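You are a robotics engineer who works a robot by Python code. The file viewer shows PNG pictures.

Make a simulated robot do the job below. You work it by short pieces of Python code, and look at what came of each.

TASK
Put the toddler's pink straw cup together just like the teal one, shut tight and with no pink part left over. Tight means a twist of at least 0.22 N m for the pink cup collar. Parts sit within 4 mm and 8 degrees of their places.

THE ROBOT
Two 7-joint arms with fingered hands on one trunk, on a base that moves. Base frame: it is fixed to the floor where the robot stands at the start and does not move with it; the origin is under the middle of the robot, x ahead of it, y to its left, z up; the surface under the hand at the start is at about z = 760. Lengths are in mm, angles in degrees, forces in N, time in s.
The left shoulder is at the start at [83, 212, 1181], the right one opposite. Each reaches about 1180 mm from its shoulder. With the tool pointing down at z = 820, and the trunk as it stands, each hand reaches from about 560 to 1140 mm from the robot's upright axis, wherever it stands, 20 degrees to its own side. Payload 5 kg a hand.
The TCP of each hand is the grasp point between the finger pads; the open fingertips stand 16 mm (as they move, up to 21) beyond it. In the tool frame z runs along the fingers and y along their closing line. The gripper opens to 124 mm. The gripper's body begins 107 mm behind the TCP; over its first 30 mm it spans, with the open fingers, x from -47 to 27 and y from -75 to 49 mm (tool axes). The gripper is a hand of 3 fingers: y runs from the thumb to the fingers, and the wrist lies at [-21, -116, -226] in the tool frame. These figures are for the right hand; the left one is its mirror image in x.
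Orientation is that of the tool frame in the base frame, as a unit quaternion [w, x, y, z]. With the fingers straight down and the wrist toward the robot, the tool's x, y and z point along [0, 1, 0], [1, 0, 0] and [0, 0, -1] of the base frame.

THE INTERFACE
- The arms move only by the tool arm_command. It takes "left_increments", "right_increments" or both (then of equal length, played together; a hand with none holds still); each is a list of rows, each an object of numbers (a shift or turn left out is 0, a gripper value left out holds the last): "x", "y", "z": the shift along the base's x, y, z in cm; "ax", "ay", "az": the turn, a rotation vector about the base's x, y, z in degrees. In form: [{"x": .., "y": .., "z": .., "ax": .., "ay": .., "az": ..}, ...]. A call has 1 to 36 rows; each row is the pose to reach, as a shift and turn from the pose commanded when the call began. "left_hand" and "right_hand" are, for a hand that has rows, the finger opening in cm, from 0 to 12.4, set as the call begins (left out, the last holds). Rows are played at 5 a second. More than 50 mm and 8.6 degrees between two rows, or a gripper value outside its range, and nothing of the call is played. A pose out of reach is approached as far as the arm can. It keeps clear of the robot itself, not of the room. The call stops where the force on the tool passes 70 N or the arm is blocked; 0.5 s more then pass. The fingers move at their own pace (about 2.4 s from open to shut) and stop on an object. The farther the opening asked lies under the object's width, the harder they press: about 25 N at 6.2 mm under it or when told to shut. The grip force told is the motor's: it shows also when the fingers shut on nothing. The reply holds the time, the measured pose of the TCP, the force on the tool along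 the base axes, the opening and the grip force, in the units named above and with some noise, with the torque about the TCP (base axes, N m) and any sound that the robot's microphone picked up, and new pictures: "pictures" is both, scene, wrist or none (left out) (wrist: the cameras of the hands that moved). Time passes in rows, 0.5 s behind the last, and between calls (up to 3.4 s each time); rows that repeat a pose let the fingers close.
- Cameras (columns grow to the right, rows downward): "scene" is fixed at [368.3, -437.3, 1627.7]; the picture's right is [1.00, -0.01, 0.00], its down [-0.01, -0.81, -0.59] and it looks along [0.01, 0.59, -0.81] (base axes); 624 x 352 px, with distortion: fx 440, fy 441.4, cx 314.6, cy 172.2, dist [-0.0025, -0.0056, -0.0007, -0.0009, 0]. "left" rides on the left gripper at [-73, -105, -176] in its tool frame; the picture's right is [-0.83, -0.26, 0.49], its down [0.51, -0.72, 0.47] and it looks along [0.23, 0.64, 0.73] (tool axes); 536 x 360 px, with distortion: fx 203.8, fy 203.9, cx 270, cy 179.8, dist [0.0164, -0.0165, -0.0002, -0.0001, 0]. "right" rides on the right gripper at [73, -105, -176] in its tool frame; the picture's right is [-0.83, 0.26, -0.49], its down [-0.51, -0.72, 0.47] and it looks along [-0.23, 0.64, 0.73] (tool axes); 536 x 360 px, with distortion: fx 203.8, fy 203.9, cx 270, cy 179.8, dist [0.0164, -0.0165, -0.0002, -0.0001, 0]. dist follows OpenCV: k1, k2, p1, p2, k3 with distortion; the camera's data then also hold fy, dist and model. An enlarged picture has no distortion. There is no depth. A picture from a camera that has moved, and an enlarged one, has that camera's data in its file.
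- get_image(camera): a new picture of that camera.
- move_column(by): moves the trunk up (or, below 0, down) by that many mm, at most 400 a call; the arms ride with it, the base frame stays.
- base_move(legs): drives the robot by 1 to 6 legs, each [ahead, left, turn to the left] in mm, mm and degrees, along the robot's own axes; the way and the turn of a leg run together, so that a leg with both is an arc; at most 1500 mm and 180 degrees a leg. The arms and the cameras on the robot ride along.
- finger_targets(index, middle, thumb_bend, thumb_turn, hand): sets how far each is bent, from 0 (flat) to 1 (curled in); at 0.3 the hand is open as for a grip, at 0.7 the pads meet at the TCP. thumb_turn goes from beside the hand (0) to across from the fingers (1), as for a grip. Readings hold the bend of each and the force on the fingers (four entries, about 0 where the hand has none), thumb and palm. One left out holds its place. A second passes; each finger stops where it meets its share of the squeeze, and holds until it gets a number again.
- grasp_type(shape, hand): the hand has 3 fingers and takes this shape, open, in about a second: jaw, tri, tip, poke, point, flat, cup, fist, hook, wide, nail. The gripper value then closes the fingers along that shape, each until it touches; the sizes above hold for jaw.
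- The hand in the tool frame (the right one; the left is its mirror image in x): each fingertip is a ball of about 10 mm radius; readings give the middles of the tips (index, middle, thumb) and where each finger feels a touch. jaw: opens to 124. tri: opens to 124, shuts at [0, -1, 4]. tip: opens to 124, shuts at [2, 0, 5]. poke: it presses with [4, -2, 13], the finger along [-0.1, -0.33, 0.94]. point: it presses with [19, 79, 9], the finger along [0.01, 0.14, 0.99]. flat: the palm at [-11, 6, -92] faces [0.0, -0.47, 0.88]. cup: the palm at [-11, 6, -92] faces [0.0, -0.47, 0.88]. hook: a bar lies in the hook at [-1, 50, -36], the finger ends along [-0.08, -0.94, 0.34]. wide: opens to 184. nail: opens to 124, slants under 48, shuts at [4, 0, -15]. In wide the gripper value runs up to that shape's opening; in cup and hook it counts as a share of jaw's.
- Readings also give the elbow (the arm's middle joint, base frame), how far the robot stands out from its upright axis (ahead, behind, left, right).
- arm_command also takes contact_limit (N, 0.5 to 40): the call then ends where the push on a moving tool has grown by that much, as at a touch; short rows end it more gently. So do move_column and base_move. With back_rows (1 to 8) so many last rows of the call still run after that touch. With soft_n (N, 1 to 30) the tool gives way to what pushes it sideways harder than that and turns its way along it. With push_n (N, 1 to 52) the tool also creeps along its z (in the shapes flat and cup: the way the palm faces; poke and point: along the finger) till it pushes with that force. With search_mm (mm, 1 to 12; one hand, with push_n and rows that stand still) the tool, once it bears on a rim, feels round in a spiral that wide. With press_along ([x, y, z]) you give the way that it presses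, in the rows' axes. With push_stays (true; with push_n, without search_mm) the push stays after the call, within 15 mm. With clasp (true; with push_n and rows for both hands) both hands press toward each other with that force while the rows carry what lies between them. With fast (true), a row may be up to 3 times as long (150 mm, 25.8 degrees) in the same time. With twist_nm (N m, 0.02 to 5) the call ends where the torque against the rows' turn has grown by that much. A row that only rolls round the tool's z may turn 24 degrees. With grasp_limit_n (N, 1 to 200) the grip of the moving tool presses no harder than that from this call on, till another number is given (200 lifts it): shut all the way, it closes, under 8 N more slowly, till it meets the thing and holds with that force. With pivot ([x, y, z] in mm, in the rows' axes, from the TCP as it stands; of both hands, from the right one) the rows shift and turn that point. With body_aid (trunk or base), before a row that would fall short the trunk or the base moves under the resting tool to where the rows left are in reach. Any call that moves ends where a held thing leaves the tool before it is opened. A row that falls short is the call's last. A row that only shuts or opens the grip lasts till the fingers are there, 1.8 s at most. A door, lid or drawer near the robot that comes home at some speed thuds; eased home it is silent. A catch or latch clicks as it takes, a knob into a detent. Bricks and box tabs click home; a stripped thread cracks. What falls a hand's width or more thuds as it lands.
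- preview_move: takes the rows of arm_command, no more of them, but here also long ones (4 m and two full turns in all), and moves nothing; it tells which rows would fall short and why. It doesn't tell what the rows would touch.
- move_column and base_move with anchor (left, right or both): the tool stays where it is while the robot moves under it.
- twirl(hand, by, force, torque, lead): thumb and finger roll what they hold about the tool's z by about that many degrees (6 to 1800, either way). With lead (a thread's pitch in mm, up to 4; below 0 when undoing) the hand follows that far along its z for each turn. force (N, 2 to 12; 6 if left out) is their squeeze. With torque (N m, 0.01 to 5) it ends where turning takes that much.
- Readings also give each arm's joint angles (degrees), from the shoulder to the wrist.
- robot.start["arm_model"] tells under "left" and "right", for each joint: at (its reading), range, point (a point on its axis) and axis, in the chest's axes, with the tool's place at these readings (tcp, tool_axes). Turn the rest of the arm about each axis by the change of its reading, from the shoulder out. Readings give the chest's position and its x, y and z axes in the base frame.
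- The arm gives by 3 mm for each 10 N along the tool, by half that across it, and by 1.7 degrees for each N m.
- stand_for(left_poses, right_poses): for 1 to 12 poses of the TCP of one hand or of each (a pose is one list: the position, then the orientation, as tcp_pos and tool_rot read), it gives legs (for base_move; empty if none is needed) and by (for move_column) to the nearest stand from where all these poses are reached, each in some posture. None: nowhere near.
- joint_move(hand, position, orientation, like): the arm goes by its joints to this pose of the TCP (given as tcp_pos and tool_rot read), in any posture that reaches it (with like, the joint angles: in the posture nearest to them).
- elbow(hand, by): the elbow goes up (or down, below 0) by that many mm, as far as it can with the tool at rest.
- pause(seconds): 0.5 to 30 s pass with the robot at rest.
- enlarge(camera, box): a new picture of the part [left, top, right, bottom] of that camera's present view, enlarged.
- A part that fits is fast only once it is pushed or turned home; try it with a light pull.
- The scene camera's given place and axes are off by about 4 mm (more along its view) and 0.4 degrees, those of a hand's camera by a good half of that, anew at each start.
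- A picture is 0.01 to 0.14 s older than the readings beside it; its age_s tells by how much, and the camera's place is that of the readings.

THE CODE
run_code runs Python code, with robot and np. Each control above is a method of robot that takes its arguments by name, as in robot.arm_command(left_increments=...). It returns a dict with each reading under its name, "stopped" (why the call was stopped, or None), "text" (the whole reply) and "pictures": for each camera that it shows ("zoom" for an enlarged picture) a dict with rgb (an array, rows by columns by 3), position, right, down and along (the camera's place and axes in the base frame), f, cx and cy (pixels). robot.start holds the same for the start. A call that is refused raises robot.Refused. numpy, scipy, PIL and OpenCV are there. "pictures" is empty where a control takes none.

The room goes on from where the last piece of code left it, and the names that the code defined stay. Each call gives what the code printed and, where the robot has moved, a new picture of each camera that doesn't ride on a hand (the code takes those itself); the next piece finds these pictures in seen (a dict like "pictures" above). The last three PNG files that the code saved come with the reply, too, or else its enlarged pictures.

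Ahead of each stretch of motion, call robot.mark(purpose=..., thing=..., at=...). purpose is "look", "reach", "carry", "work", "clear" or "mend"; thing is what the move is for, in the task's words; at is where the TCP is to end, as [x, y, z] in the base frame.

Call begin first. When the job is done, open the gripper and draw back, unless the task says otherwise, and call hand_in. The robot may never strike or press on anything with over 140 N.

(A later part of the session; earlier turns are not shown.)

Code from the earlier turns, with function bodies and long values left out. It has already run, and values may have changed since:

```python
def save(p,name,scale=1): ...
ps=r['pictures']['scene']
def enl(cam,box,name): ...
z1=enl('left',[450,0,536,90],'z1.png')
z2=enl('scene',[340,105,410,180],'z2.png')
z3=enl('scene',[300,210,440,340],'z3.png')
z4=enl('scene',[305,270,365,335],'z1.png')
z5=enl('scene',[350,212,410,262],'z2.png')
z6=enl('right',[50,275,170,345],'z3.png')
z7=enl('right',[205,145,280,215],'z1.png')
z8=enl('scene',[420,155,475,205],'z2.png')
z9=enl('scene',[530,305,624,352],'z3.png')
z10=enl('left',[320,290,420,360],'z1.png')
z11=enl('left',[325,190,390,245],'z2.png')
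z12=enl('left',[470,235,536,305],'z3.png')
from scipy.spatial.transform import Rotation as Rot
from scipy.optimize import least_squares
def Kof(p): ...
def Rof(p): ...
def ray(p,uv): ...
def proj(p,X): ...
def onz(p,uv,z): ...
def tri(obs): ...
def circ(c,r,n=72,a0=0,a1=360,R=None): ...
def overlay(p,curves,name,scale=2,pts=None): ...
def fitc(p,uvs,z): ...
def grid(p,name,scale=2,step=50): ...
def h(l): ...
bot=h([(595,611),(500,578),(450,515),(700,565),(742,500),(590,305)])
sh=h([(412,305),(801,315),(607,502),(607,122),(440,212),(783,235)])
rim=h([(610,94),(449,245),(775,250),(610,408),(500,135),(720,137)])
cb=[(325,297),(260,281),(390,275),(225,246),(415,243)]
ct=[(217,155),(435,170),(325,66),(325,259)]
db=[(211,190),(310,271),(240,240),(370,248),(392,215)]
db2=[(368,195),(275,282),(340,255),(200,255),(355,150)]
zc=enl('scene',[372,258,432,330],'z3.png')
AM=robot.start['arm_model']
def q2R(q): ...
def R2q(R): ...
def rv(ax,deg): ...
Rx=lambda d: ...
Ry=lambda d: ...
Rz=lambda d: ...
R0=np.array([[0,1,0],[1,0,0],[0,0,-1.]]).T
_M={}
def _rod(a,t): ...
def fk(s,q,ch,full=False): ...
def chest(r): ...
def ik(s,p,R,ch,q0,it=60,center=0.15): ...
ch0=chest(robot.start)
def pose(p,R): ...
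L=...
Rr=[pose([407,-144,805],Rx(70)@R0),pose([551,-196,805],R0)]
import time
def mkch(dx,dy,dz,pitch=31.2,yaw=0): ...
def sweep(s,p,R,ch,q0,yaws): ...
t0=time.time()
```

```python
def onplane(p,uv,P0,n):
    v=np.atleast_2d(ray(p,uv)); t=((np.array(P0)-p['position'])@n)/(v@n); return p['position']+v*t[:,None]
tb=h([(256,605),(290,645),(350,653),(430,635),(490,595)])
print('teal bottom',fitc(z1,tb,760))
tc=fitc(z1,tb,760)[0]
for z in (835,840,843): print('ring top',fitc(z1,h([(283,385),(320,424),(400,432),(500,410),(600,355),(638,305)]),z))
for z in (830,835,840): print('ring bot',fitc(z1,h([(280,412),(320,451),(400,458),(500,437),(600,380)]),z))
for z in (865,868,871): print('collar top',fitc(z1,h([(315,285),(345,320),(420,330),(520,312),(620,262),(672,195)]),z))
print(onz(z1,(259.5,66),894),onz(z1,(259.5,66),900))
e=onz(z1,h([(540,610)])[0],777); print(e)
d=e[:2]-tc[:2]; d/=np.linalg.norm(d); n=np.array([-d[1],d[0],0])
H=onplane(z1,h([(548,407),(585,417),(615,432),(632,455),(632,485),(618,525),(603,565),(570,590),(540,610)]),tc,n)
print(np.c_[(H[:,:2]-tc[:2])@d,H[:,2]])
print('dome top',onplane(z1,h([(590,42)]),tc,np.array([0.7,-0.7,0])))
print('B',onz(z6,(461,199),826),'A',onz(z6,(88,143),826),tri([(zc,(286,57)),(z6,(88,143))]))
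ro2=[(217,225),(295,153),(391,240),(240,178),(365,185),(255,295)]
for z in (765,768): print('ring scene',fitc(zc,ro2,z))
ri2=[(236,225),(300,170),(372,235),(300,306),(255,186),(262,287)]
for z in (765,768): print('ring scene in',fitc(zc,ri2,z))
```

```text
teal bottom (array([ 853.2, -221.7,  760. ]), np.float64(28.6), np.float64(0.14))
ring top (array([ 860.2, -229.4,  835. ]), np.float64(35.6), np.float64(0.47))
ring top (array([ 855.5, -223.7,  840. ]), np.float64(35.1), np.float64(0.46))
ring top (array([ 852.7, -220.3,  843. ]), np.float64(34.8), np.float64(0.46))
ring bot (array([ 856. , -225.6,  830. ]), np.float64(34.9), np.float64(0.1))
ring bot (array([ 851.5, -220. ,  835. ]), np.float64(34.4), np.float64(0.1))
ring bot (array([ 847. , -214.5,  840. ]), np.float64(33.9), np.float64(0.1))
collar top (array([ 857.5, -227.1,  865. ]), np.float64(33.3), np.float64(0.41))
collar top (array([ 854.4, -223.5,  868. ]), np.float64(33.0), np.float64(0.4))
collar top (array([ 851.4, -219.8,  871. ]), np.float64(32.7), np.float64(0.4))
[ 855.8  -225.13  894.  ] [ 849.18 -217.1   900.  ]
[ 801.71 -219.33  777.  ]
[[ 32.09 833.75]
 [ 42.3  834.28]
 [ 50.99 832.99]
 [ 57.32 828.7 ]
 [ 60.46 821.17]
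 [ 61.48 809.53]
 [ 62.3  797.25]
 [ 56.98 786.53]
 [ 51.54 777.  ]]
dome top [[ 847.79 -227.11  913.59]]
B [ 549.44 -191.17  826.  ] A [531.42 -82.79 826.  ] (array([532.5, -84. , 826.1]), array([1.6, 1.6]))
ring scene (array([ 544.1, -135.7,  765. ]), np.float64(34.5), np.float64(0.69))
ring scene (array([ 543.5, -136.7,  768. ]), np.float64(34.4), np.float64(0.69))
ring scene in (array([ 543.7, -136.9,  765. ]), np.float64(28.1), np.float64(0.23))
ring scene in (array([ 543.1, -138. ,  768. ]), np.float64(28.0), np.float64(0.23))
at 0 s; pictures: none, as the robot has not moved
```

```python
from scipy.spatial.transform import Slerp
def simpath(s,ch,q,way,verbose=True):
    p,R=fk(s,q,ch); out=[]
    for name,p2,R2 in way:
        p2=np.array(p2,float)
        ang=np.degrees(np.linalg.norm(Rot.from_matrix(R2@R.T).as_rotvec())); n=int(max(2,ang/15,np.linalg.norm(p2-p)/80))+1
        sl=Slerp([0,1],Rot.from_matrix([R,R2])); worst=0;mgs=[]
        for t in np.linspace(0,1,n+1)[1:]:
            q,e,mg,pts=ik(s,p+(p2-p)*t,sl(t).as_matrix(),ch,q,it=22); worst=max(worst,e); mgs.append(mg)
        if verbose: print('  %-9s err %.0f minmarg %.0f end %.0f'%(name,worst,min(mgs),mg),q.round(0),'elb',pts[3].round(0),'wr',pts[5].round(0))
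        p,R=p2,R2
    return q
for dx,dy in [(-280,-80),(-330,-80)]:
    ch=mkch(dx,dy,0); print(dx,dy)
    HO=np.array([520,-60,1000.])
    simpath('right',ch,_M['right']['at'],[('above',[541,-136,900],Rz(100)@R0),('grip',[541,-136,805],Rz(100)@R0),('up',[541,-136,900],Rz(100)@R0),('ho',HO+[0,-40,0],Rx(90)@Rz(90)@R0),('back',HO+[-30,-200,-20],Rx(80)@Rz(45)@R0),('pre',[407,-260,840],Rx(72)@R0),('hold',[407,-144,805],Rx(72)@R0)])
    simpath('left',ch,_M['left']['at'],[('preho',HO+[0,100,0],Rx(-90)@R0),('ho',HO,Rx(-90)@R0),('over',[407,-144,900],R0),('on',[407,-144,845],R0),('straw',[522,243,890],Rz(-30)@R0),('up',[522,243,990],Rz(-30)@R0),('over',[407,-144,1000],Rz(-30)@R0),('collar',[519,12,785],R0),('on',[407,-144,865],R0),('t',[407,-144,865],Rz(-90)@R0),('t',[407,-144,865],Rz(-179)@R0),('dome',[691,164,780],Rz(-60)@R0)])
```

```text
-280 -80
  above     err 306 minmarg 0 end 0 [  98.   20.  -50.   65.  -90.   91. -172.] elb [ 234. -433. 1024.] wr [ 614. -233. 1132.]
  grip      err 334 minmarg 0 end 0 [  95.   20.  -54.   60.  -90.   85. -172.] elb [ 224. -427.  995.] wr [ 620. -233. 1036.]
  up        err 324 minmarg 0 end 0 [  98.   21.  -50.   65.  -90.   91. -172.] elb [ 234. -434. 1024.] wr [ 613. -233. 1131.]
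  ho        err 351 minmarg 0 end 0 [  80.  -17.   42.   59.  -90.  107. -172.] elb [ 170. -174.  895.] wr [ 585. -329.  888.]
  back      err 288 minmarg 0 end 0 [  61.   -2.   29.   89.  -90.   88. -172.] elb [  66. -290.  780.] wr [ 428. -501.  924.]
  pre       err 76 minmarg 0 end 19 [  35.   29.    1.  108.  -95.   55. -153.] elb [-132. -523.  766.] wr [ 291. -481.  889.]
  hold      err 0 minmarg 21 end 30 [  41.   38.  -25.  109. -101.   31. -142.] elb [ -96. -574.  807.] wr [ 291. -365.  854.]
  preho     err 0 minmarg 17 end 44 [ 54.  25.  -7. 100.  91. -48.  40.] elb [  6. 333. 796.] wr [404. 266. 979.]
  ho        err 0 minmarg 42 end 42 [ 56.  21. -15. 102.  81. -42.  47.] elb [ 25. 293. 788.] wr [404. 166. 979.]
  over      err 0 minmarg 19 end 19 [104.  26. -78. 115.  41. -96.  81.] elb [ 231.  311. 1057.] wr [ 291. -123. 1126.]
  on        err 0 minmarg 23 end 27 [108.  27. -89. 114.  40. -88.  88.] elb [ 234.  317. 1079.] wr [ 291. -123. 1071.]
  straw     err 0 minmarg 28 end 46 [101.  62. -71.  98.  78. -55.   5.] elb [  47.  538. 1105.] wr [ 432.  319. 1116.]
  up        err 0 minmarg 46 end 46 [105.  61. -64.  98.  81. -66.   5.] elb [  56.  535. 1124.] wr [ 432.  319. 1216.]
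  over      err 0 minmarg 28 end 29 [114.  32. -76. 115.  60. -79.  52.] elb [ 225.  357. 1138.] wr [ 317.  -68. 1226.]
  collar    err 0 minmarg 30 end 41 [ 98.  39. -80. 103.  38. -73.  68.] elb [ 166.  407. 1032.] wr [ 403.   33. 1011.]
  on        err 0 minmarg 24 end 24 [107.  27. -86. 115.  41. -91.  86.] elb [ 233.  316. 1074.] wr [ 291. -123. 1091.]
  t         err 0 minmarg 29 end 45 [102.  32. -75.  99.  91. -64. -29.] elb [ 207.  353. 1048.] wr [ 428.  -28. 1090.]
  t         err 0 minmarg 12 end 12 [ 115.   13.  -92.   73.  118. -103. -116.] elb [ 275.  202. 1130.] wr [ 523. -163. 1090.]
  dome      err 0 minmarg 15 end 43 [ 98.  28. -59.  45.  92. -66. -55.] elb [ 213.  331. 1030.] wr [ 652.  275. 1005.]
-330 -80
  above     err 350 minmarg 0 end 0 [ 104.   14.  -52.   46.  -90.   91. -172.] elb [ 210. -379. 1065.] wr [ 624. -233. 1131.]
  grip      err 386 minmarg 0 end 0 [ 101.   11.  -54.   38.  -90.   86. -172.] elb [ 207. -356. 1039.] wr [ 633. -234. 1034.]
  up        err 373 minmarg 0 end 0 [ 104.   14.  -52.   46.  -90.   91. -172.] elb [ 211. -378. 1066.] wr [ 624. -233. 1130.]
  ho        err 399 minmarg 0 end 0 [  88.  -10.   40.   37.  -90.  104. -172.] elb [ 166. -234.  944.] wr [ 596. -326.  883.]
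  back      err 319 minmarg 0 end 0 [  66.   -0.   27.   79.  -90.   86. -172.] elb [  50. -307.  804.] wr [ 430. -502.  923.]
  pre       err 89 minmarg 0 end 17 [  42.   29.   -2.  101.  -94.   55. -155.] elb [-135. -520.  774.] wr [ 291. -481.  889.]
  hold      err 0 minmarg 20 end 26 [  47.   35.  -26.  102.  -97.   33. -146.] elb [-106. -556.  807.] wr [ 291. -365.  854.]
  preho     err 0 minmarg 18 end 46 [ 60.  23.  -8.  91.  92. -50.  36.] elb [ -3. 312. 809.] wr [404. 266. 979.]
  ho        err 0 minmarg 41 end 41 [ 61.  18. -15.  94.  83. -44.  42.] elb [ 12. 272. 802.] wr [404. 166. 979.]
  over      err 0 minmarg 22 end 22 [103.  25. -76. 108.  40. -93.  75.] elb [ 182.  300. 1049.] wr [ 291. -123. 1126.]
  on        err 0 minmarg 25 end 29 [106.  26. -86. 107.  40. -86.  81.] elb [ 185.  307. 1066.] wr [ 291. -123. 1071.]
  straw     err 0 minmarg 36 end 55 [101.  56. -69.  89.  79. -57.   0.] elb [  33.  511. 1094.] wr [ 432.  319. 1116.]
  up        err 0 minmarg 49 end 49 [106.  56. -63.  89.  81. -66.   1.] elb [  44.  508. 1118.] wr [ 432.  319. 1216.]
  over      err 0 minmarg 36 end 36 [113.  30. -75. 108.  60. -77.  47.] elb [ 181.  343. 1131.] wr [ 317.  -68. 1226.]
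  collar    err 0 minmarg 37 end 45 [ 98.  36. -78.  94.  39. -70.  63.] elb [ 132.  383. 1027.] wr [ 403.   33. 1011.]
  on        err 0 minmarg 27 end 27 [106.  26. -83. 108.  40. -88.  80.] elb [ 185.  307. 1065.] wr [ 291. -123. 1091.]
  t         err 0 minmarg 36 end 49 [101.  28. -73.  90.  93. -66. -35.] elb [ 169.  328. 1043.] wr [ 428.  -28. 1090.]
  t         err 0 minmarg 9 end 9 [ 116.    8.  -92.   61.  117. -106. -123.] elb [ 229.  165. 1134.] wr [ 523. -163. 1090.]
  dome      err 4 minmarg 10 end 10 [107.  13. -54.  12.  91. -68. -73.] elb [ 216.  214. 1084.] wr [ 648.  274. 1005.]
at 0 s; pictures: none, as the robot has not moved
```

```python
for dx,dy in [(-290,-80)]:
    ch=mkch(dx,dy,0); print(dx,dy)
    HO=np.array([520,-60,1000.])
    for roll in (0,-45,-90):
        print('roll',roll)
        simpath('right',ch,_M['right']['at'],[('above',[541,-136,900],Rz(-80)@R0),('grip',[541,-136,805],Rz(-80)@R0),('up',[541,-136,900],Rz(-80)@R0),('ho',HO+[0,-40,0],Rx(90)@Rz(roll)@R0),('back',HO+[-30,-200,-20],Rx(80)@Rz(roll/2)@R0),('pre',[407,-260,840],Rx(72)@R0),('hold',[407,-144,805],Rx(72)@R0)])
    print('S')
    simpath('left',ch,_M['left']['at'],[('above',[541,-136,900],Rz(-80)@R0),('grip',[541,-136,805],Rz(-80)@R0),('up',[541,-136,900],Rz(-80)@R0),('ho',HO+[0,40,0],Rx(-90)@Rz(-90)@R0),('straw',[522,243,890],Rz(-60)@R0)])
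    simpath('right',ch,_M['right']['at'],[('ho',HO,Rx(90)@R0),('over',[407,-144,900],R0),('on',[407,-144,845],R0),('pre',[407,-260,840],Rx(72)@R0),('hold',[407,-144,805],Rx(72)@R0)])
```

```text
-290 -80
roll 0
  above     err 0 minmarg 15 end 15 [ 133.   14. -115.   79.  -97.  100.  -38.] elb [ 259. -373. 1260.] wr [ 500.  -26. 1125.]
  grip      err 0 minmarg 16 end 18 [ 125.   13. -115.   76. -103.   97.  -36.] elb [ 267. -365. 1196.] wr [ 500.  -26. 1030.]
  up        err 0 minmarg 15 end 15 [ 133.   14. -115.   79.  -97.  100.  -38.] elb [ 259. -372. 1262.] wr [ 500.  -26. 1125.]
  ho        err 0 minmarg 22 end 44 [ 102.   51.  -89.  100. -115.  -11.  -80.] elb [ 106. -639. 1073.] wr [ 404. -325.  979.]
  back      err 0 minmarg 28 end 28 [ 126.   63. -119.  101. -135.  -22.  -58.] elb [  36. -705. 1183.] wr [ 374. -486.  998.]
  pre       err 0 minmarg 30 end 34 [ 108.   67. -112.  107. -130.  -17.  -80.] elb [  -1. -721. 1121.] wr [ 291. -481.  889.]
  hold      err 0 minmarg 36 end 36 [  78.   58.  -78.  108. -106.   -2. -114.] elb [   8. -677.  992.] wr [ 291. -365.  854.]
roll -45
  above     err 0 minmarg 15 end 15 [ 133.   14. -115.   79.  -97.  100.  -38.] elb [ 259. -373. 1260.] wr [ 500.  -26. 1125.]
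  grip      err 0 minmarg 16 end 18 [ 125.   13. -115.   76. -103.   97.  -36.] elb [ 267. -365. 1196.] wr [ 500.  -26. 1030.]
  up        err 0 minmarg 15 end 15 [ 133.   14. -115.   79.  -97.  100.  -38.] elb [ 259. -372. 1262.] wr [ 500.  -26. 1125.]
  ho        err 0 minmarg 22 end 43 [ 96.  49. -69. 101. -82.  32. -78.] elb [ 104. -632. 1047.] wr [ 423. -325. 1067.]
  back      err 0 minmarg 40 end 40 [  81.   63.  -55.  104.  -71.   30. -117.] elb [  -7. -703. 1037.] wr [ 375. -478. 1043.]
  pre       err 0 minmarg 17 end 17 [  40.   48.  -18.  107.  -80.   35. -155.] elb [-122. -637.  859.] wr [ 291. -481.  889.]
  hold      err 0 minmarg 21 end 32 [  49.   45.  -36.  108.  -96.   22. -140.] elb [ -74. -616.  853.] wr [ 291. -365.  854.]
roll -90
  above     err 0 minmarg 15 end 15 [ 133.   14. -115.   79.  -97.  100.  -38.] elb [ 259. -373. 1260.] wr [ 500.  -26. 1125.]
  grip      err 0 minmarg 16 end 18 [ 125.   13. -115.   76. -103.   97.  -36.] elb [ 267. -365. 1196.] wr [ 500.  -26. 1030.]
  up        err 0 minmarg 15 end 15 [ 133.   14. -115.   79.  -97.  100.  -38.] elb [ 259. -372. 1262.] wr [ 500.  -26. 1125.]
  ho        err 0 minmarg 20 end 53 [103.  43. -70.  89. -62.  62. -56.] elb [ 149. -595. 1075.] wr [ 499. -325. 1116.]
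  back      err 0 minmarg 42 end 42 [ 90.  63. -62. 102. -75.  43. -92.] elb [  15. -702. 1068.] wr [ 393. -470. 1085.]
  pre       err 0 minmarg 17 end 17 [  40.   48.  -19.  107.  -79.   34. -155.] elb [-121. -642.  865.] wr [ 291. -481.  889.]
  hold      err 0 minmarg 21 end 32 [  49.   46.  -37.  108.  -96.   22. -140.] elb [ -72. -618.  856.] wr [ 291. -365.  854.]
S
  above     err 0 minmarg 16 end 42 [100.  21. -62.  77.  85. -73. -33.] elb [ 225.  278. 1033.] wr [ 542.  -18. 1125.]
  grip      err 0 minmarg 44 end 44 [ 95.  21. -64.  74.  84. -67. -38.] elb [211. 274. 994.] wr [ 542.  -18. 1030.]
  up        err 0 minmarg 44 end 44 [101.  22. -64.  77.  87. -71. -33.] elb [ 227.  282. 1042.] wr [ 542.  -18. 1125.]
  ho        err 0 minmarg 26 end 26 [ 68.   3.   6.  67. 126. -87. -76.] elb [106. 158. 818.] wr [541. 205. 884.]
  straw     err 0 minmarg 31 end 36 [ 83.  48. -37.  85.  85. -79. -38.] elb [ 73. 473. 994.] wr [ 483.  354. 1115.]
  ho        err 0 minmarg 19 end 43 [  77.   41.  -54.  101.  -84.   10. -126.] elb [  81. -585.  933.] wr [ 404. -285.  979.]
  over      err 0 minmarg 23 end 23 [ 116.   43.  -91.  121. -132.   81.  -98.] elb [ 167. -590. 1147.] wr [ 291. -165. 1125.]
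  on        err 0 minmarg 23 end 24 [ 116.   42.  -98.  120. -137.   76.  -94.] elb [ 170. -586. 1141.] wr [ 291. -165. 1070.]
  pre       err 0 minmarg 14 end 14 [  43.   53.  -25.  107.  -73.   28. -158.] elb [-112. -664.  894.] wr [ 291. -481.  889.]
  hold      err 0 minmarg 20 end 33 [  52.   48.  -41.  108.  -95.   19. -139.] elb [ -63. -630.  873.] wr [ 291. -365.  854.]
at 0 s; pictures: none, as the robot has not moved
```

```python
robot.mark(purpose='reach',thing='pink handle ring',at=[541,-136,803])
r=robot.base_move(legs=[[-275,-70,0]])
print(r['text'])
S=r
pl2=robot.get_image(camera='left')['pictures']['left']; save(pl2,'l.png',2)
pr2=robot.get_image(camera='right')['pictures']['right']; save(pr2,'r.png',2)
```

```text
t: 2.4
left_tcp_pos: [360.5, 173.1, 1018.8]
left_tool_rot: [0.0, 0.71, 0.704, 0.0]
left_contact_force: [-0.5, -0.6, -0.5]
left_torque: [0.03, -0.02, 0.0]
left_width: 123.6
left_grasp_force: 0.1
left_shape: jaw
left_bend: [0.3, 0.3, 0.3, 0.97]
left_finger forces: [0.0, 0.0, 0.1, 0.1, 0.0, 0.1]
left_fingertips: [[-9.2, 71.0, 3.4], [15.8, 71.1, 5.0], [0.0, -72.2, 1.5]]
left_joint angles: [70.5, 39.8, -15.0, 132.0, 43.8, -114.8, 39.5]
left_elbow: [76.2, 438.5, 914.3]
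right_tcp_pos: [375.9, -309.3, 1056.4]
right_tool_rot: [0.0, 0.71, 0.704, 0.0]
right_contact_force: [-0.4, -0.4, -0.3]
right_torque: [0.03, -0.01, 0.0]
right_width: 123.6
right_grasp_force: 0.0
right_shape: jaw
right_bend: [0.3, 0.3, 0.3, 0.97]
right_finger forces: [0.0, 0.0, 0.0, 0.1, 0.1, 0.0]
right_fingertips: [[8.8, 70.8, 3.7], [-16.6, 72.5, 5.2], [-0.2, -72.3, 1.7]]
right_joint angles: [92.5, 55.8, -40.9, 128.2, -121.5, 100.0, -125.6]
right_elbow: [69.0, -666.1, 1067.3]
trunk travel left (down, up): [-375.0, 188.0]
robot x, y, heading: [-274.3, -68.5, -0.8]
stands out: [747.0, 279.0, 603.0, 688.0]
chest position: [-210.1, -70.0, 1191.4]
chest axes: [[0.8556, -0.0075, -0.5177], [0.0089, 1.0, 0.0002], [0.5176, -0.0048, 0.8556]]
at 2 s; pictures: scene, l.png, r.png
```

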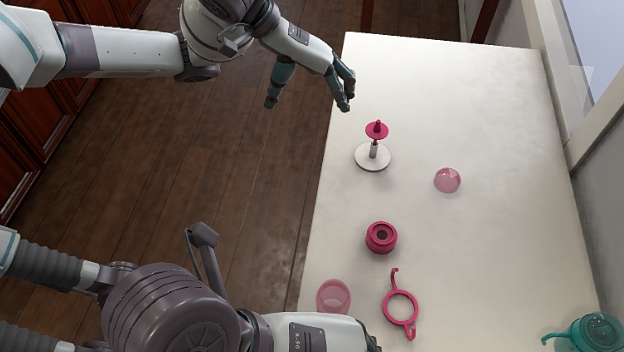

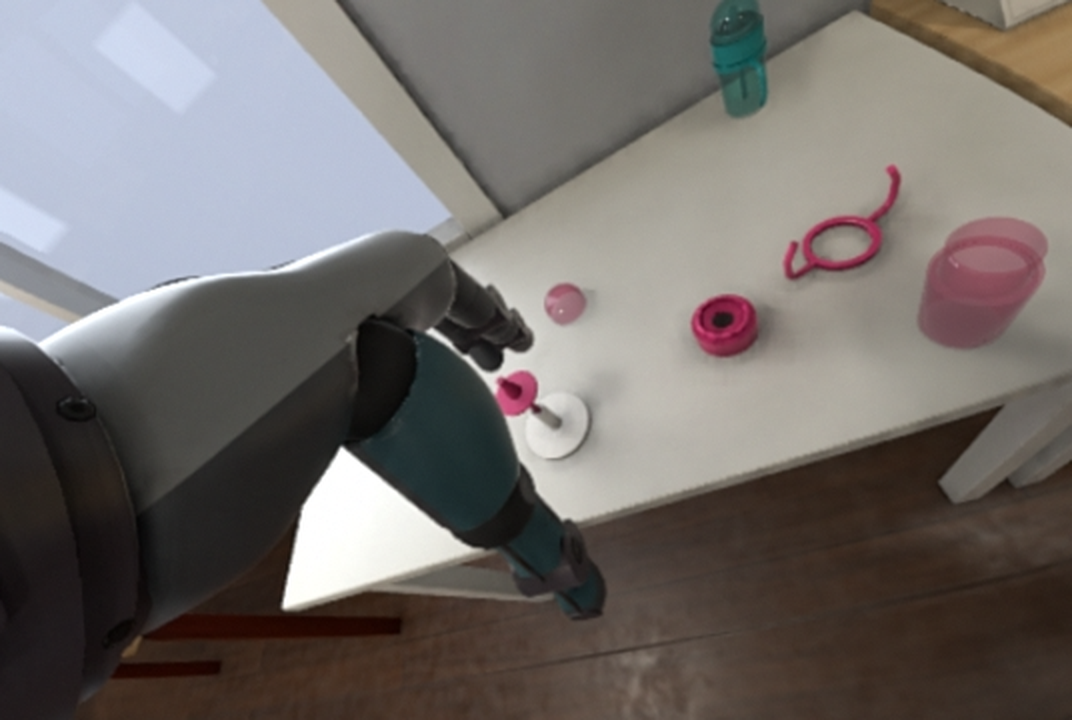

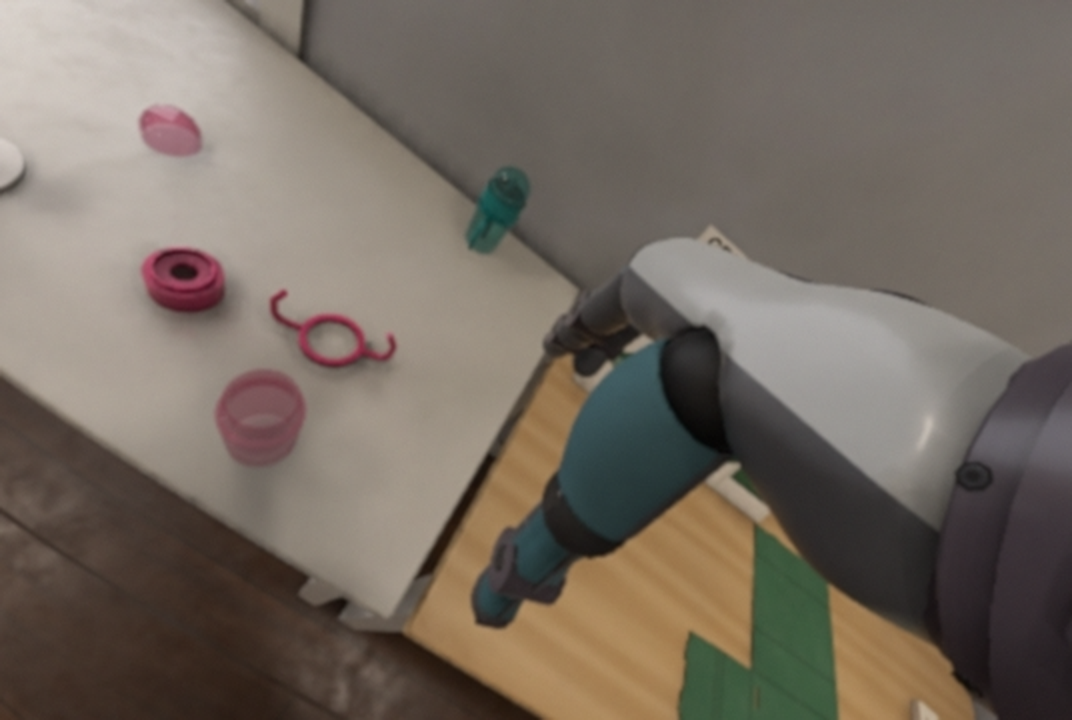

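```python
def zoom(cam,X,half,name=None,p=None):
    p=p or robot.get_image(camera=cam)['pictures'][cam]
    a=np.array([[i,j,k] for i in (-1,1) for j in (-1,1) for k in (-1,1)])/np.sqrt(3)
    u=np.linspace(0,2*np.pi,12); v=np.linspace(-1.3,1.3,7)
    a=np.array([[np.cos(x)*np.cos(y),np.sin(x)*np.cos(y),np.sin(y)] for x in u for y in v])
    uv=proj(p,np.array(X,float)+a*half)
    H,W=p['rgb'].shape[:2]
    box=[max(0,int(uv[:,0].min())),max(0,int(uv[:,1].min())),min(W,int(uv[:,0].max())+1),min(H,int(uv[:,1].max())+1)]
    z=robot.enlarge(camera=cam,box=box)['pictures']['zoom']; z['cam']=cam
    if name: save(z,name,2)
    return z
ra=zoom('scene',[541,-136,790],72,'z1.png')
rb=zoom('left',[541,-136,790],72,'z2.png')
rc=zoom('right',[541,-136,790],72,'z3.png')
```

```text
at 2 s; pictures: z1.png, z2.png, z3.png
```

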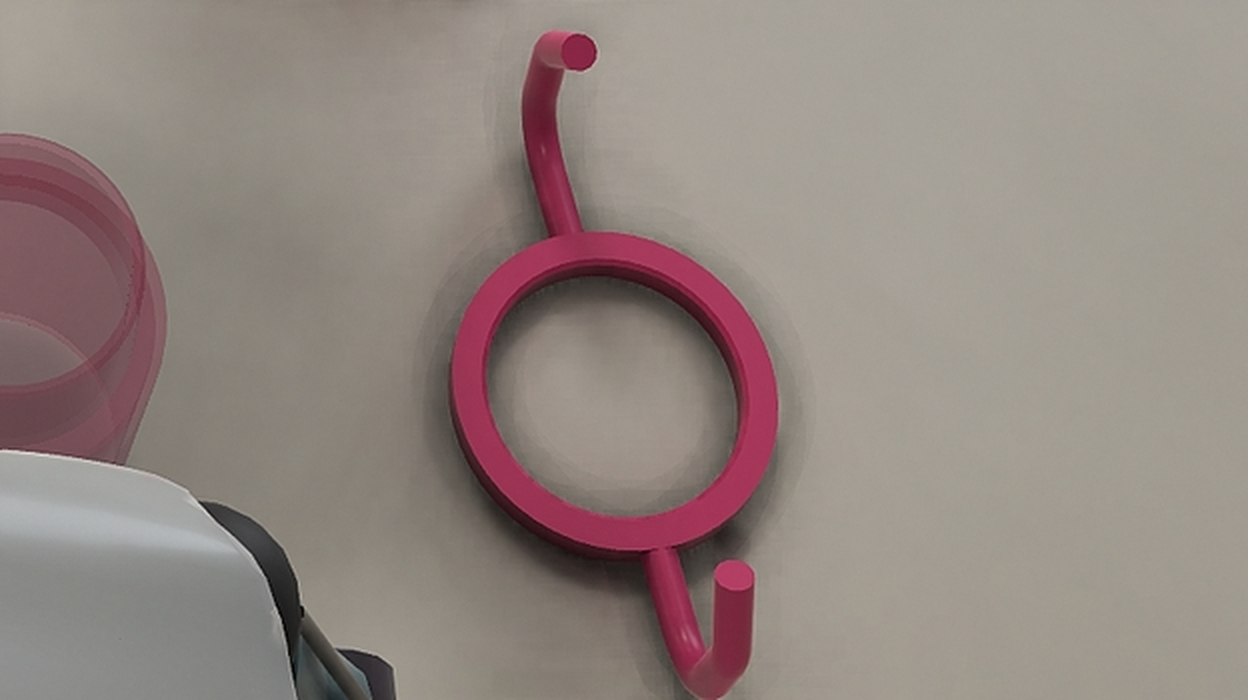

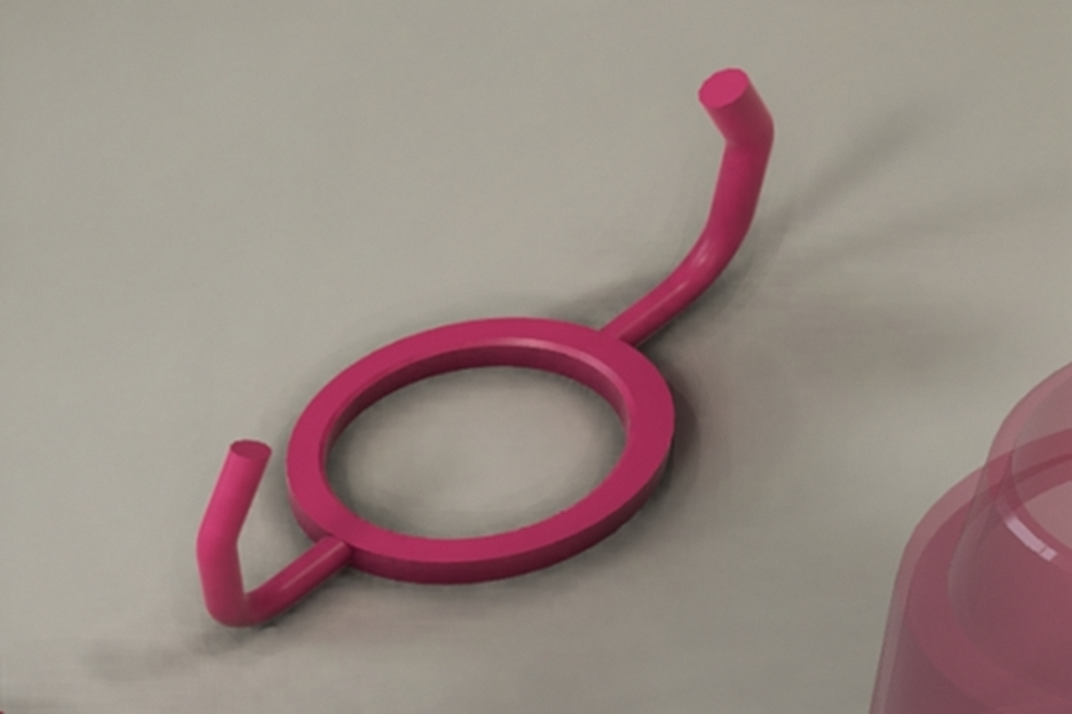

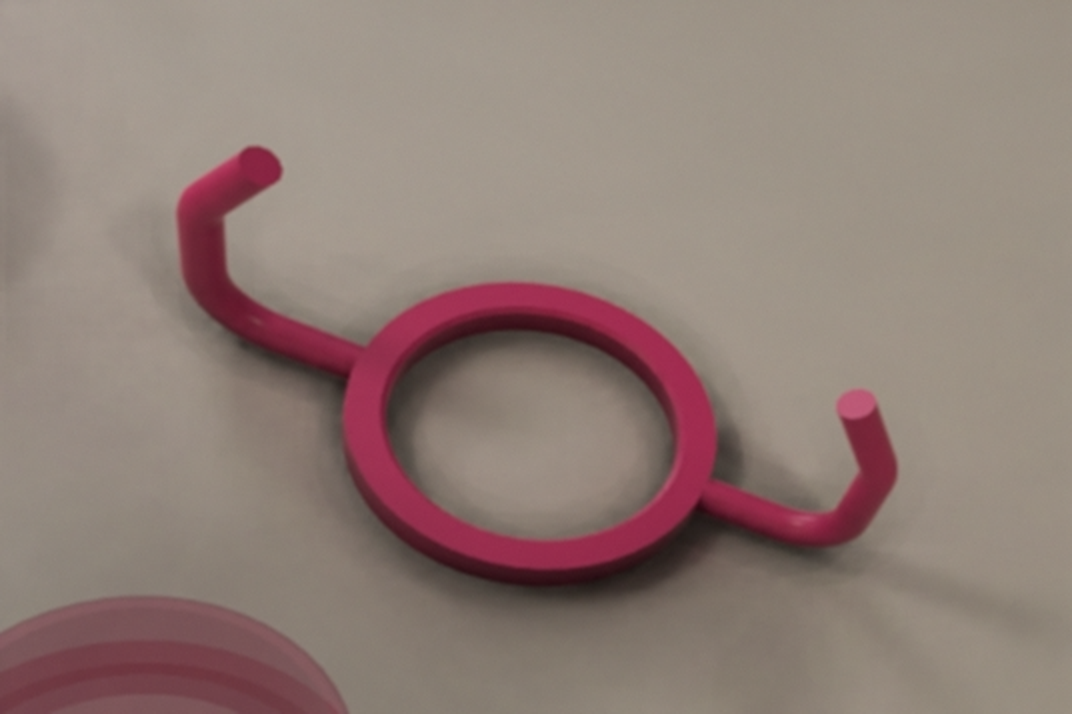

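```python
h1=lambda u,v: h([(u,v)])[0]
A_=[(ra,h1(578,52)),(rb,h1(250,449)),(rc,h1(261,165)),(z6,(88,143))]
B_=[(ra,h1(734,575)),(rb,h1(724,88)),(rc,h1(857,404)),(z6,(461,199))]
for o in (A_,B_):
    print(tri(o),tri(o[:2]),tri([o[0],o[2]]),tri(o[1:3]),tri(o[2:]))
print('bendA',tri([(rb,h1(217,545)),(rc,h1(200,208))]),'bendB',tri([(rb,h1(749,135)),(rc,h1(879,470))]))
sa=zoom('left',[521,243,870],45,'z1.png')
sb=zoom('left',[519,12,780],45,'z2.png')
sc=zoom('right',[519,12,780],45,'z3.png')
```

```text
(array([532.6, -80.6, 819.3]), array([2.3, 3.4, 3.9, 1.7])) (array([535.5, -81.2, 819.2]), array([1.3, 1.3])) (array([537.7, -74.6, 804. ]), array([0.6, 0.6])) (array([531.2, -79.3, 821.2]), array([3.4, 3.4])) (array([530.7, -79.7, 815.9]), array([1.2, 1.2]))
(array([ 550.6, -191.4,  818.4]), array([2.3, 2.9, 3.4, 1.2])) (array([ 552.9, -192.7,  818.5]), array([1.3, 1.3])) (array([ 554.9, -189. ,  806.2]), array([0.8, 0.8])) (array([ 548.7, -189.4,  821.2]), array([2.8, 2.8])) (array([ 549.1, -190.6,  816.2]), array([1.3, 1.3]))
bendA (array([529.1, -69.7, 800.6]), array([3.3, 3.3])) bendB (array([ 550.2, -198.4,  801.6]), array([2.8, 2.8]))
at 2 s; pictures: z1.png, z2.png, z3.png
```

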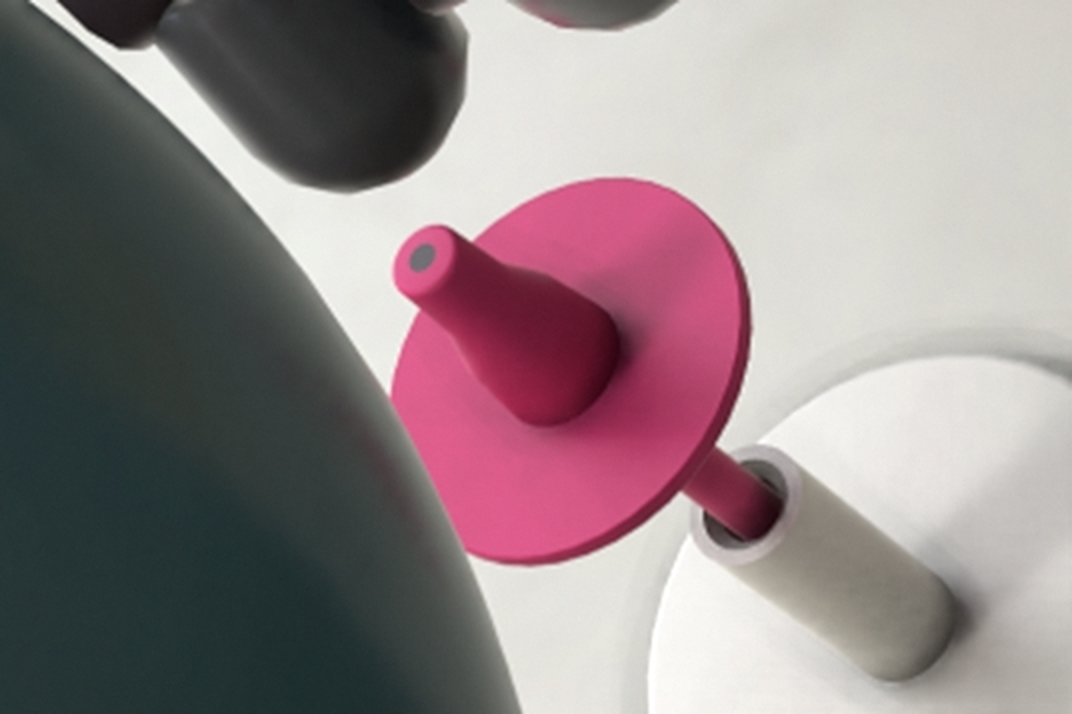

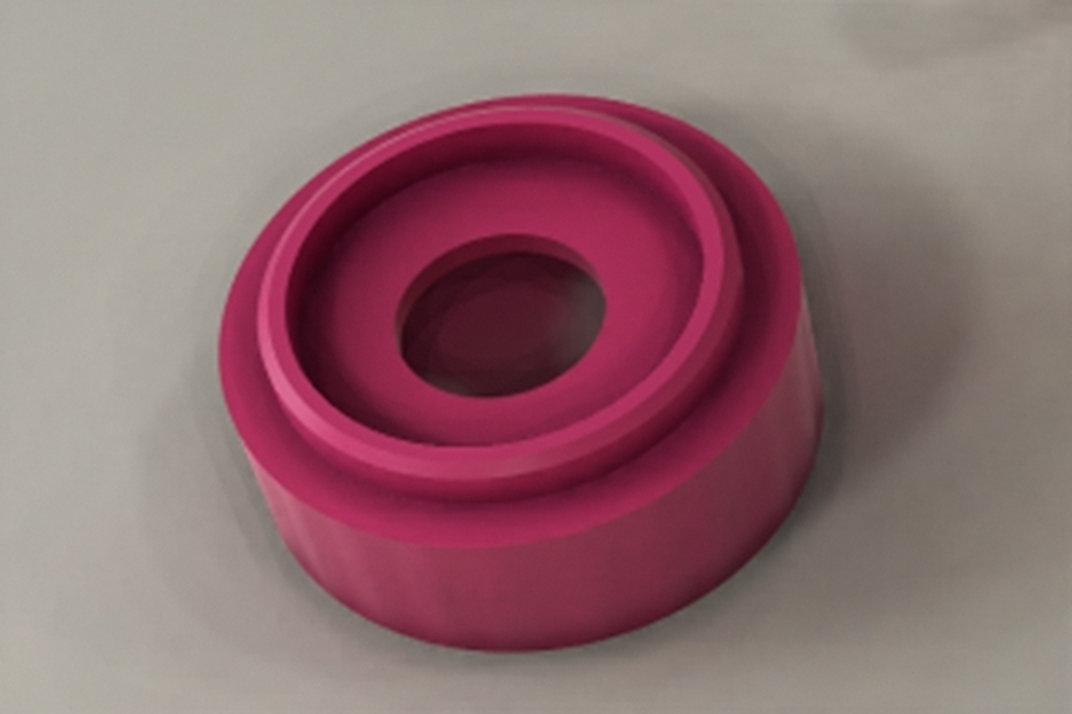

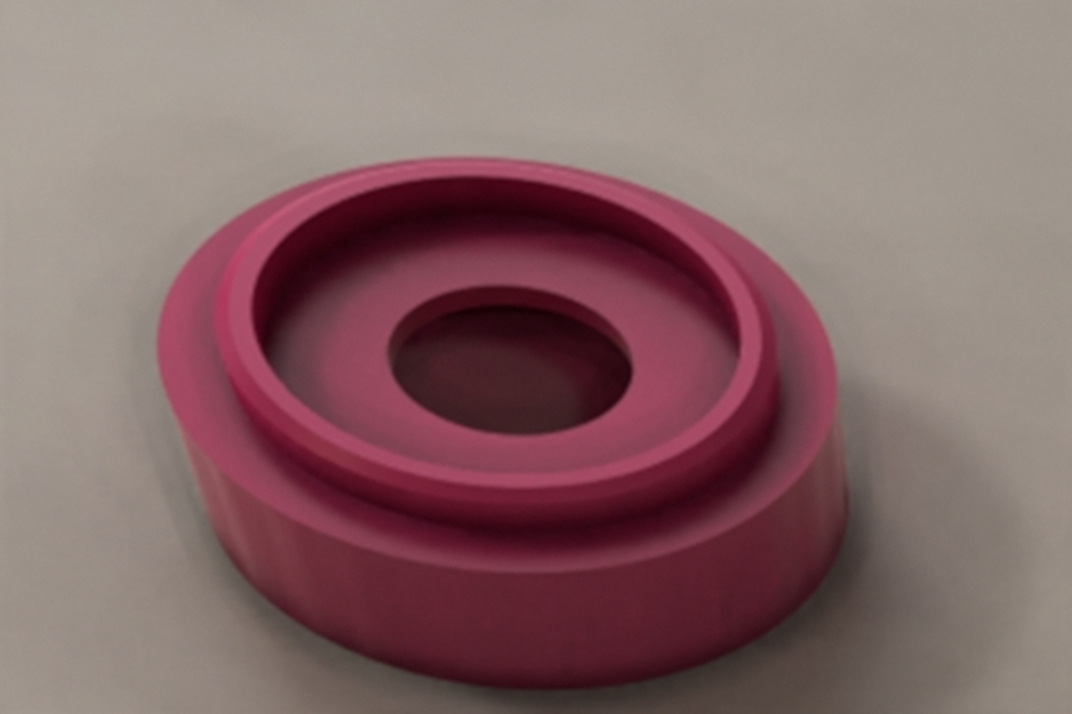

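```python
ca=zoom('left',[407,-144,815],62,'z1.png')
cb_=zoom('right',[407,-144,815],62,'z2.png')
fa=zoom('scene',[360,173,1020],85,None)
def tips(r,s):
    return np.array(r[s+'_fingertips'])@q2R(r[s+'_tool_rot']).T+np.array(r[s+'_tcp_pos'])
def ballcurve(p,X,rad):
    v=np.array(X)-p['position']; v/=np.linalg.norm(v); a=np.cross(v,[0,0.3,1]); a/=np.linalg.norm(a); b=np.cross(v,a)
    return circ(X,rad,40,R=np.c_[a,b,v])
overlay(fa,[ballcurve(fa,X,10) for X in tips(S,'left')],'z3.png')
```

```text
at 2 s; pictures: z1.png, z2.png, z3.png
```

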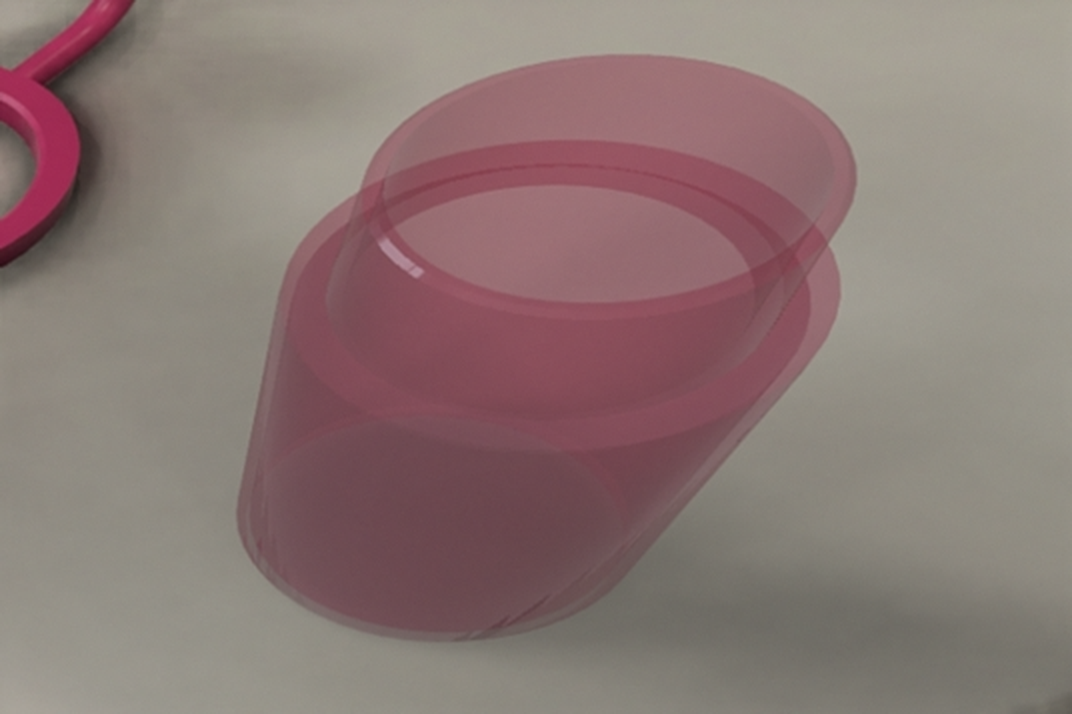

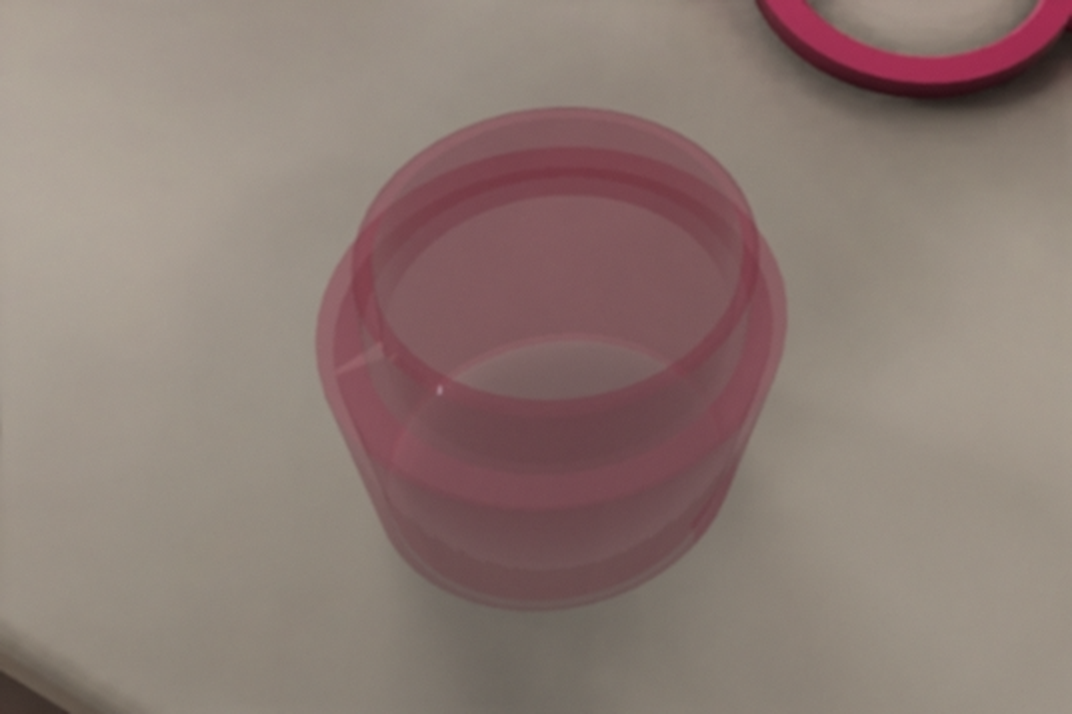

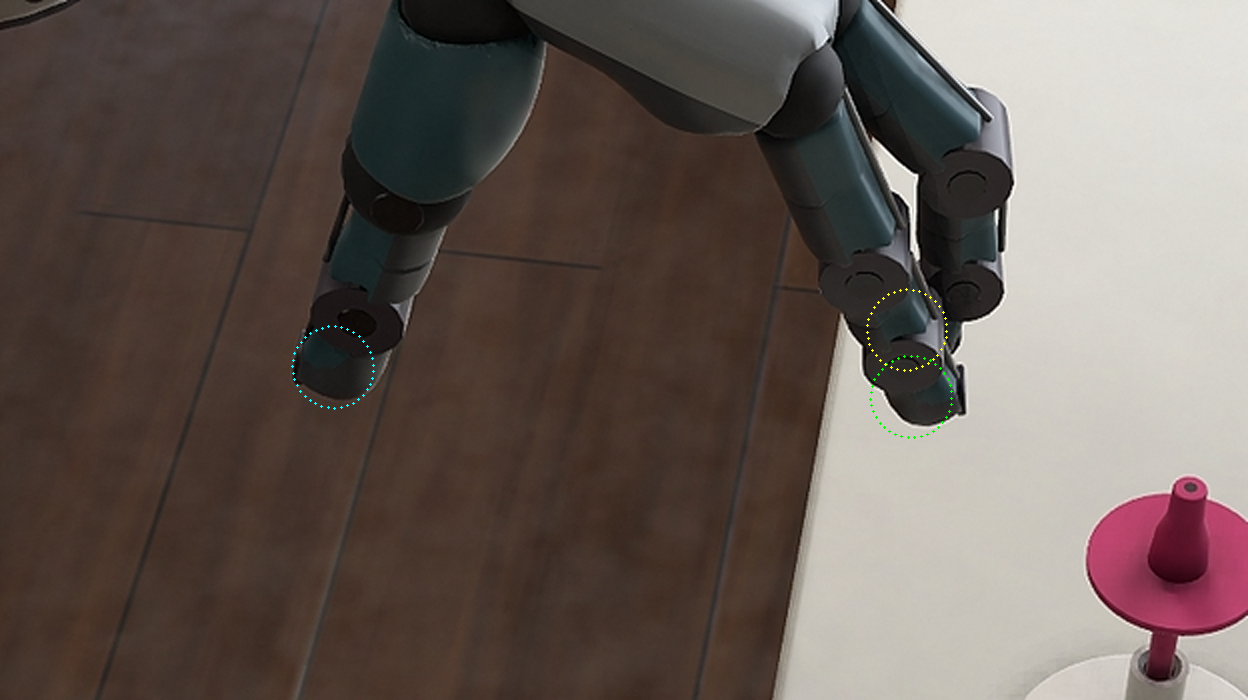

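```python
for z in (z2,z3,z4,z5,z8,z9,zc): z['cam']='scene'
for z in (z1,z10,z11,z12): z['cam']='left'
for z in (z6,z7): z['cam']='right'
CAL={c:np.zeros(6) for c in ('scene','left','right')}
def corr(p,cal=None):
    c=(cal or CAL)[p['cam']]; R=Rof(p)
    R2=Rot.from_rotvec(np.radians(c[3:])).as_matrix()@R
    q=dict(p); q['position']=p['position']+R.T@c[:3]; q['right'],q['down'],q['along']=R2
    return q
def _cam(p,cal):
    if '_R' not in p: p['_R']=Rof(p)
    c=cal[p['cam']]; R=p['_R']
    return p['position']+R.T@c[:3], Rot.from_rotvec(np.radians(c[3:])).as_matrix()@R
def rpt(p,cal,X,uv):
    o,R=_cam(p,cal); c=R@(np.array(X)-o)
    return (np.array([c[0]/c[2]*p['f']+p['cx'],c[1]/c[2]*p['f']+p['cy']])-np.array(uv))*c[2]/p['f']
def rcirc(p,cal,C,rad,uvs,Rc=np.eye(3)):
    o,R=_cam(p,cal); c=R@(np.array(C)-o)
    H=np.c_[R@Rc[:,0],R@Rc[:,1],c]; Hi=np.linalg.inv(H)
    Q=Hi.T@np.diag([1,1,-rad**2])@Hi
    uvs=np.array(uvs,float); x=np.c_[(uvs[:,0]-p['cx'])/p['f'],(uvs[:,1]-p['cy'])/p['f'],np.ones(len(uvs))]
    g=x@Q; return (g*x).sum(1)/(2*np.linalg.norm(g[:,:2],axis=1))*c[2]
V0=dict(cx=407.,cy=-144.,zt=760.,hb=75.,hn=102.,rb=28.3,rs=33.3,rn=27.1,rni=25.,kx=519.,ky=12.,kh=26.,kr=33.3,khr=12.,rx=541.,ry=-136.,rh=7.,ro=34.5,
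        ax=532.,ay=-81.,az=820.,bx=550.,by=-191.,sx=521.,sy=242.,sz=897.,tx=853.,ty=-221.,tz=895.)
OBS=[]
def P(name,p,uv,fn): OBS.append((name,lambda v,cal:rpt(p,cal,fn(v),uv)))
def C(name,p,uvs,fn): OBS.append((name,lambda v,cal:rcirc(p,cal,*fn(v),uvs)))
for p,uv in A_: P('A',p,uv,lambda v:(v['ax'],v['ay'],v['az']))
for p,uv in B_: P('B',p,uv,lambda v:(v['bx'],v['by'],v['az']))
for p,uv in [(z2,(328,73)),(z10,(170,240)),(sa,h1(422,257))]: P('straw',p,uv,lambda v:(v['sx'],v['sy'],v['sz']))
for p,uv in [(z1,(259.5,66)),(z7,(315,106)),(z9,(517,178))]: P('teal',p,uv,lambda v:(v['tx'],v['ty'],v['tz']))
fb=lambda v:((v['cx'],v['cy'],v['zt']),v['rb']); fs=lambda v:((v['cx'],v['cy'],v['zt']+v['hb']),v['rs']); fn_=lambda v:((v['cx'],v['cy'],v['zt']+v['hn']),v['rn'])
C('cupb',z4,bot,fb); C('cups',z4,sh,fs); C('cupn',z4,rim,fn_)
C('cupb',ca,h([(237,515),(270,580),(360,628),(460,641),(560,622)]),fb); C('cups',ca,h([(290,265),(360,192),(560,140),(840,290),(560,451)]),fs); C('cupn',ca,h([(375,160),(450,92),(630,54),(780,85),(857,180),(590,319)]),fn_)
C('cupb',cb_,h([(400,550),(460,596),(535,610),(620,595),(690,550)]),fb); C('cups',cb_,h([(316,340),(335,270),(565,147),(770,250),(788,315),(545,508)]),fs); C('cupn',cb_,h([(352,260),(410,165),(565,107),(700,152),(759,245),(555,417)]),fn_)
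fkb=lambda v:((v['kx'],v['ky'],v['zt']),v['kr']); fkt=lambda v:((v['kx'],v['ky'],v['zt']+v['kh']),v['kr']); fkh=lambda v:((v['kx'],v['ky'],v['zt']+v['kh']),v['khr'])
C('kb',z5,cb,fkb); C('kt',z5,ct,fkt); C('kh',z5,ch_:=[(286,160),(364,160),(325,125),(325,195)],fkh)
C('kb',sb,h([(330,589),(510,652),(680,608),(800,490)]),fkb); C('kt',sb,h([(219,360),(300,195),(550,94),(750,170),(802,285),(470,548)]),fkt); C('kh',sb,h([(395,325),(520,233),(607,303),(485,398)]),fkh)
C('kb',sc,h([(300,620),(550,689),(720,657),(830,560)]),fkb); C('kt',sc,h([(157,340),(240,218),(750,245),(838,390),(540,572)]),fkt); C('kh',sc,h([(388,352),(500,285),(633,370),(520,435)]),fkh)
fr=lambda v:((v['rx'],v['ry'],v['zt']+v['rh']),v['ro']); frb=lambda v:((v['rx'],v['ry'],v['zt']),v['ro'])
C('ring',ra,h([(452,375),(500,265),(605,232),(720,275),(778,400),(625,550)]),fr)
C('ring',rb,h([(287,465),(350,368),(520,317),(650,362),(675,420),(440,562)]),fr); C('ringb',rb,h([(440,583),(560,563),(640,510)]),frb)
C('ring',rc,h([(343,412),(420,303),(520,282),(650,326),(717,435),(545,570)]),fr); C('ringb',rc,h([(545,586),(430,556),(650,558)]),frb)
def BA(extra=None,verbose=True,sig=0.4):
    global CAL,V
    keys=list(V0); cams=list(CAL)
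    def unpack(x): return dict(zip(keys,x[:len(keys)])),{c:x[len(keys)+6*i:len(keys)+6*i+6] for i,c in enumerate(cams)}
    def res(x):
        v,cal=unpack(x); o=[f(v,cal)/sig for n,f in OBS]
        for c in cams:
            s=(np.r_[3,3,5,.3,.3,.3] if c=='scene' else np.r_[1.7,1.7,2.5,.2,.2,.2]); o.append(cal[c]/s)
        o.append([(v['zt']-760)/3.])
        o.append([(v[k]-V0[k])/50 for k in keys])
        return np.concatenate(o)
    s=least_squares(res,np.r_[[V0[k] for k in keys],np.concatenate([CAL[c] for c in cams])],loss='soft_l1',f_scale=2.)
    V,CAL=unpack(s.x); sd=np.sqrt(np.diag(np.linalg.inv(s.jac.T@s.jac)))
    if verbose:
        print(' '.join('%s=%.1f(%.1f)'%(k,V[k],sd[i]) for i,k in enumerate(keys))); print(CAL)
        print(' '.join('%s:%.1f'%(n,np.abs(f(V,CAL)).max()) for n,f in OBS))
BA()
```

```text
cx=407.5(1.6) cy=-143.5(1.4) zt=762.6(1.5) hb=74.2(0.5) hn=101.2(0.5) rb=28.0(0.1) rs=32.9(0.1) rn=26.8(0.1) rni=25.0(50.0) kx=517.9(1.6) ky=12.9(1.4) kh=25.5(0.4) kr=32.9(0.1) khr=11.9(0.1) rx=542.3(1.6) ry=-135.7(1.4) rh=7.0(0.4) ro=35.0(0.1) ax=534.0(1.6) ay=-80.4(1.4) az=819.2(1.5) bx=551.4(1.6) by=-191.2(1.4) sx=519.0(1.6) sy=241.6(1.4) sz=896.3(1.6) tx=850.5(1.6) ty=-219.6(1.4) tz=897.5(1.6)
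{'scene': array([ 2.1 ,  3.24,  6.14, -0.15,  0.21,  0.36]), 'left': array([ 0.66,  1.28, -0.25,  0.13, -0.09,  0.1 ]), 'right': array([ 0.37, -1.05, -1.2 , -0.01, -0.39, -0.43])}
A:0.6 A:0.2 A:0.0 A:0.2 B:0.2 B:0.0 B:0.1 B:0.1 straw:0.2 straw:0.3 straw:0.4 teal:0.4 teal:0.2 teal:0.4 cupb:0.7 cups:0.2 cupn:0.1 cupb:0.9 cups:0.2 cupn:0.2 cupb:0.4 cups:0.5 cupn:0.5 kb:0.8 kt:0.4 kh:0.2 kb:0.3 kt:0.4 kh:0.2 kb:0.5 kt:0.3 kh:0.3 ring:1.0 ring:0.3 ringb:0.3 ring:0.2 ringb:0.3
at 2 s; pictures: none, as the robot has not moved
```

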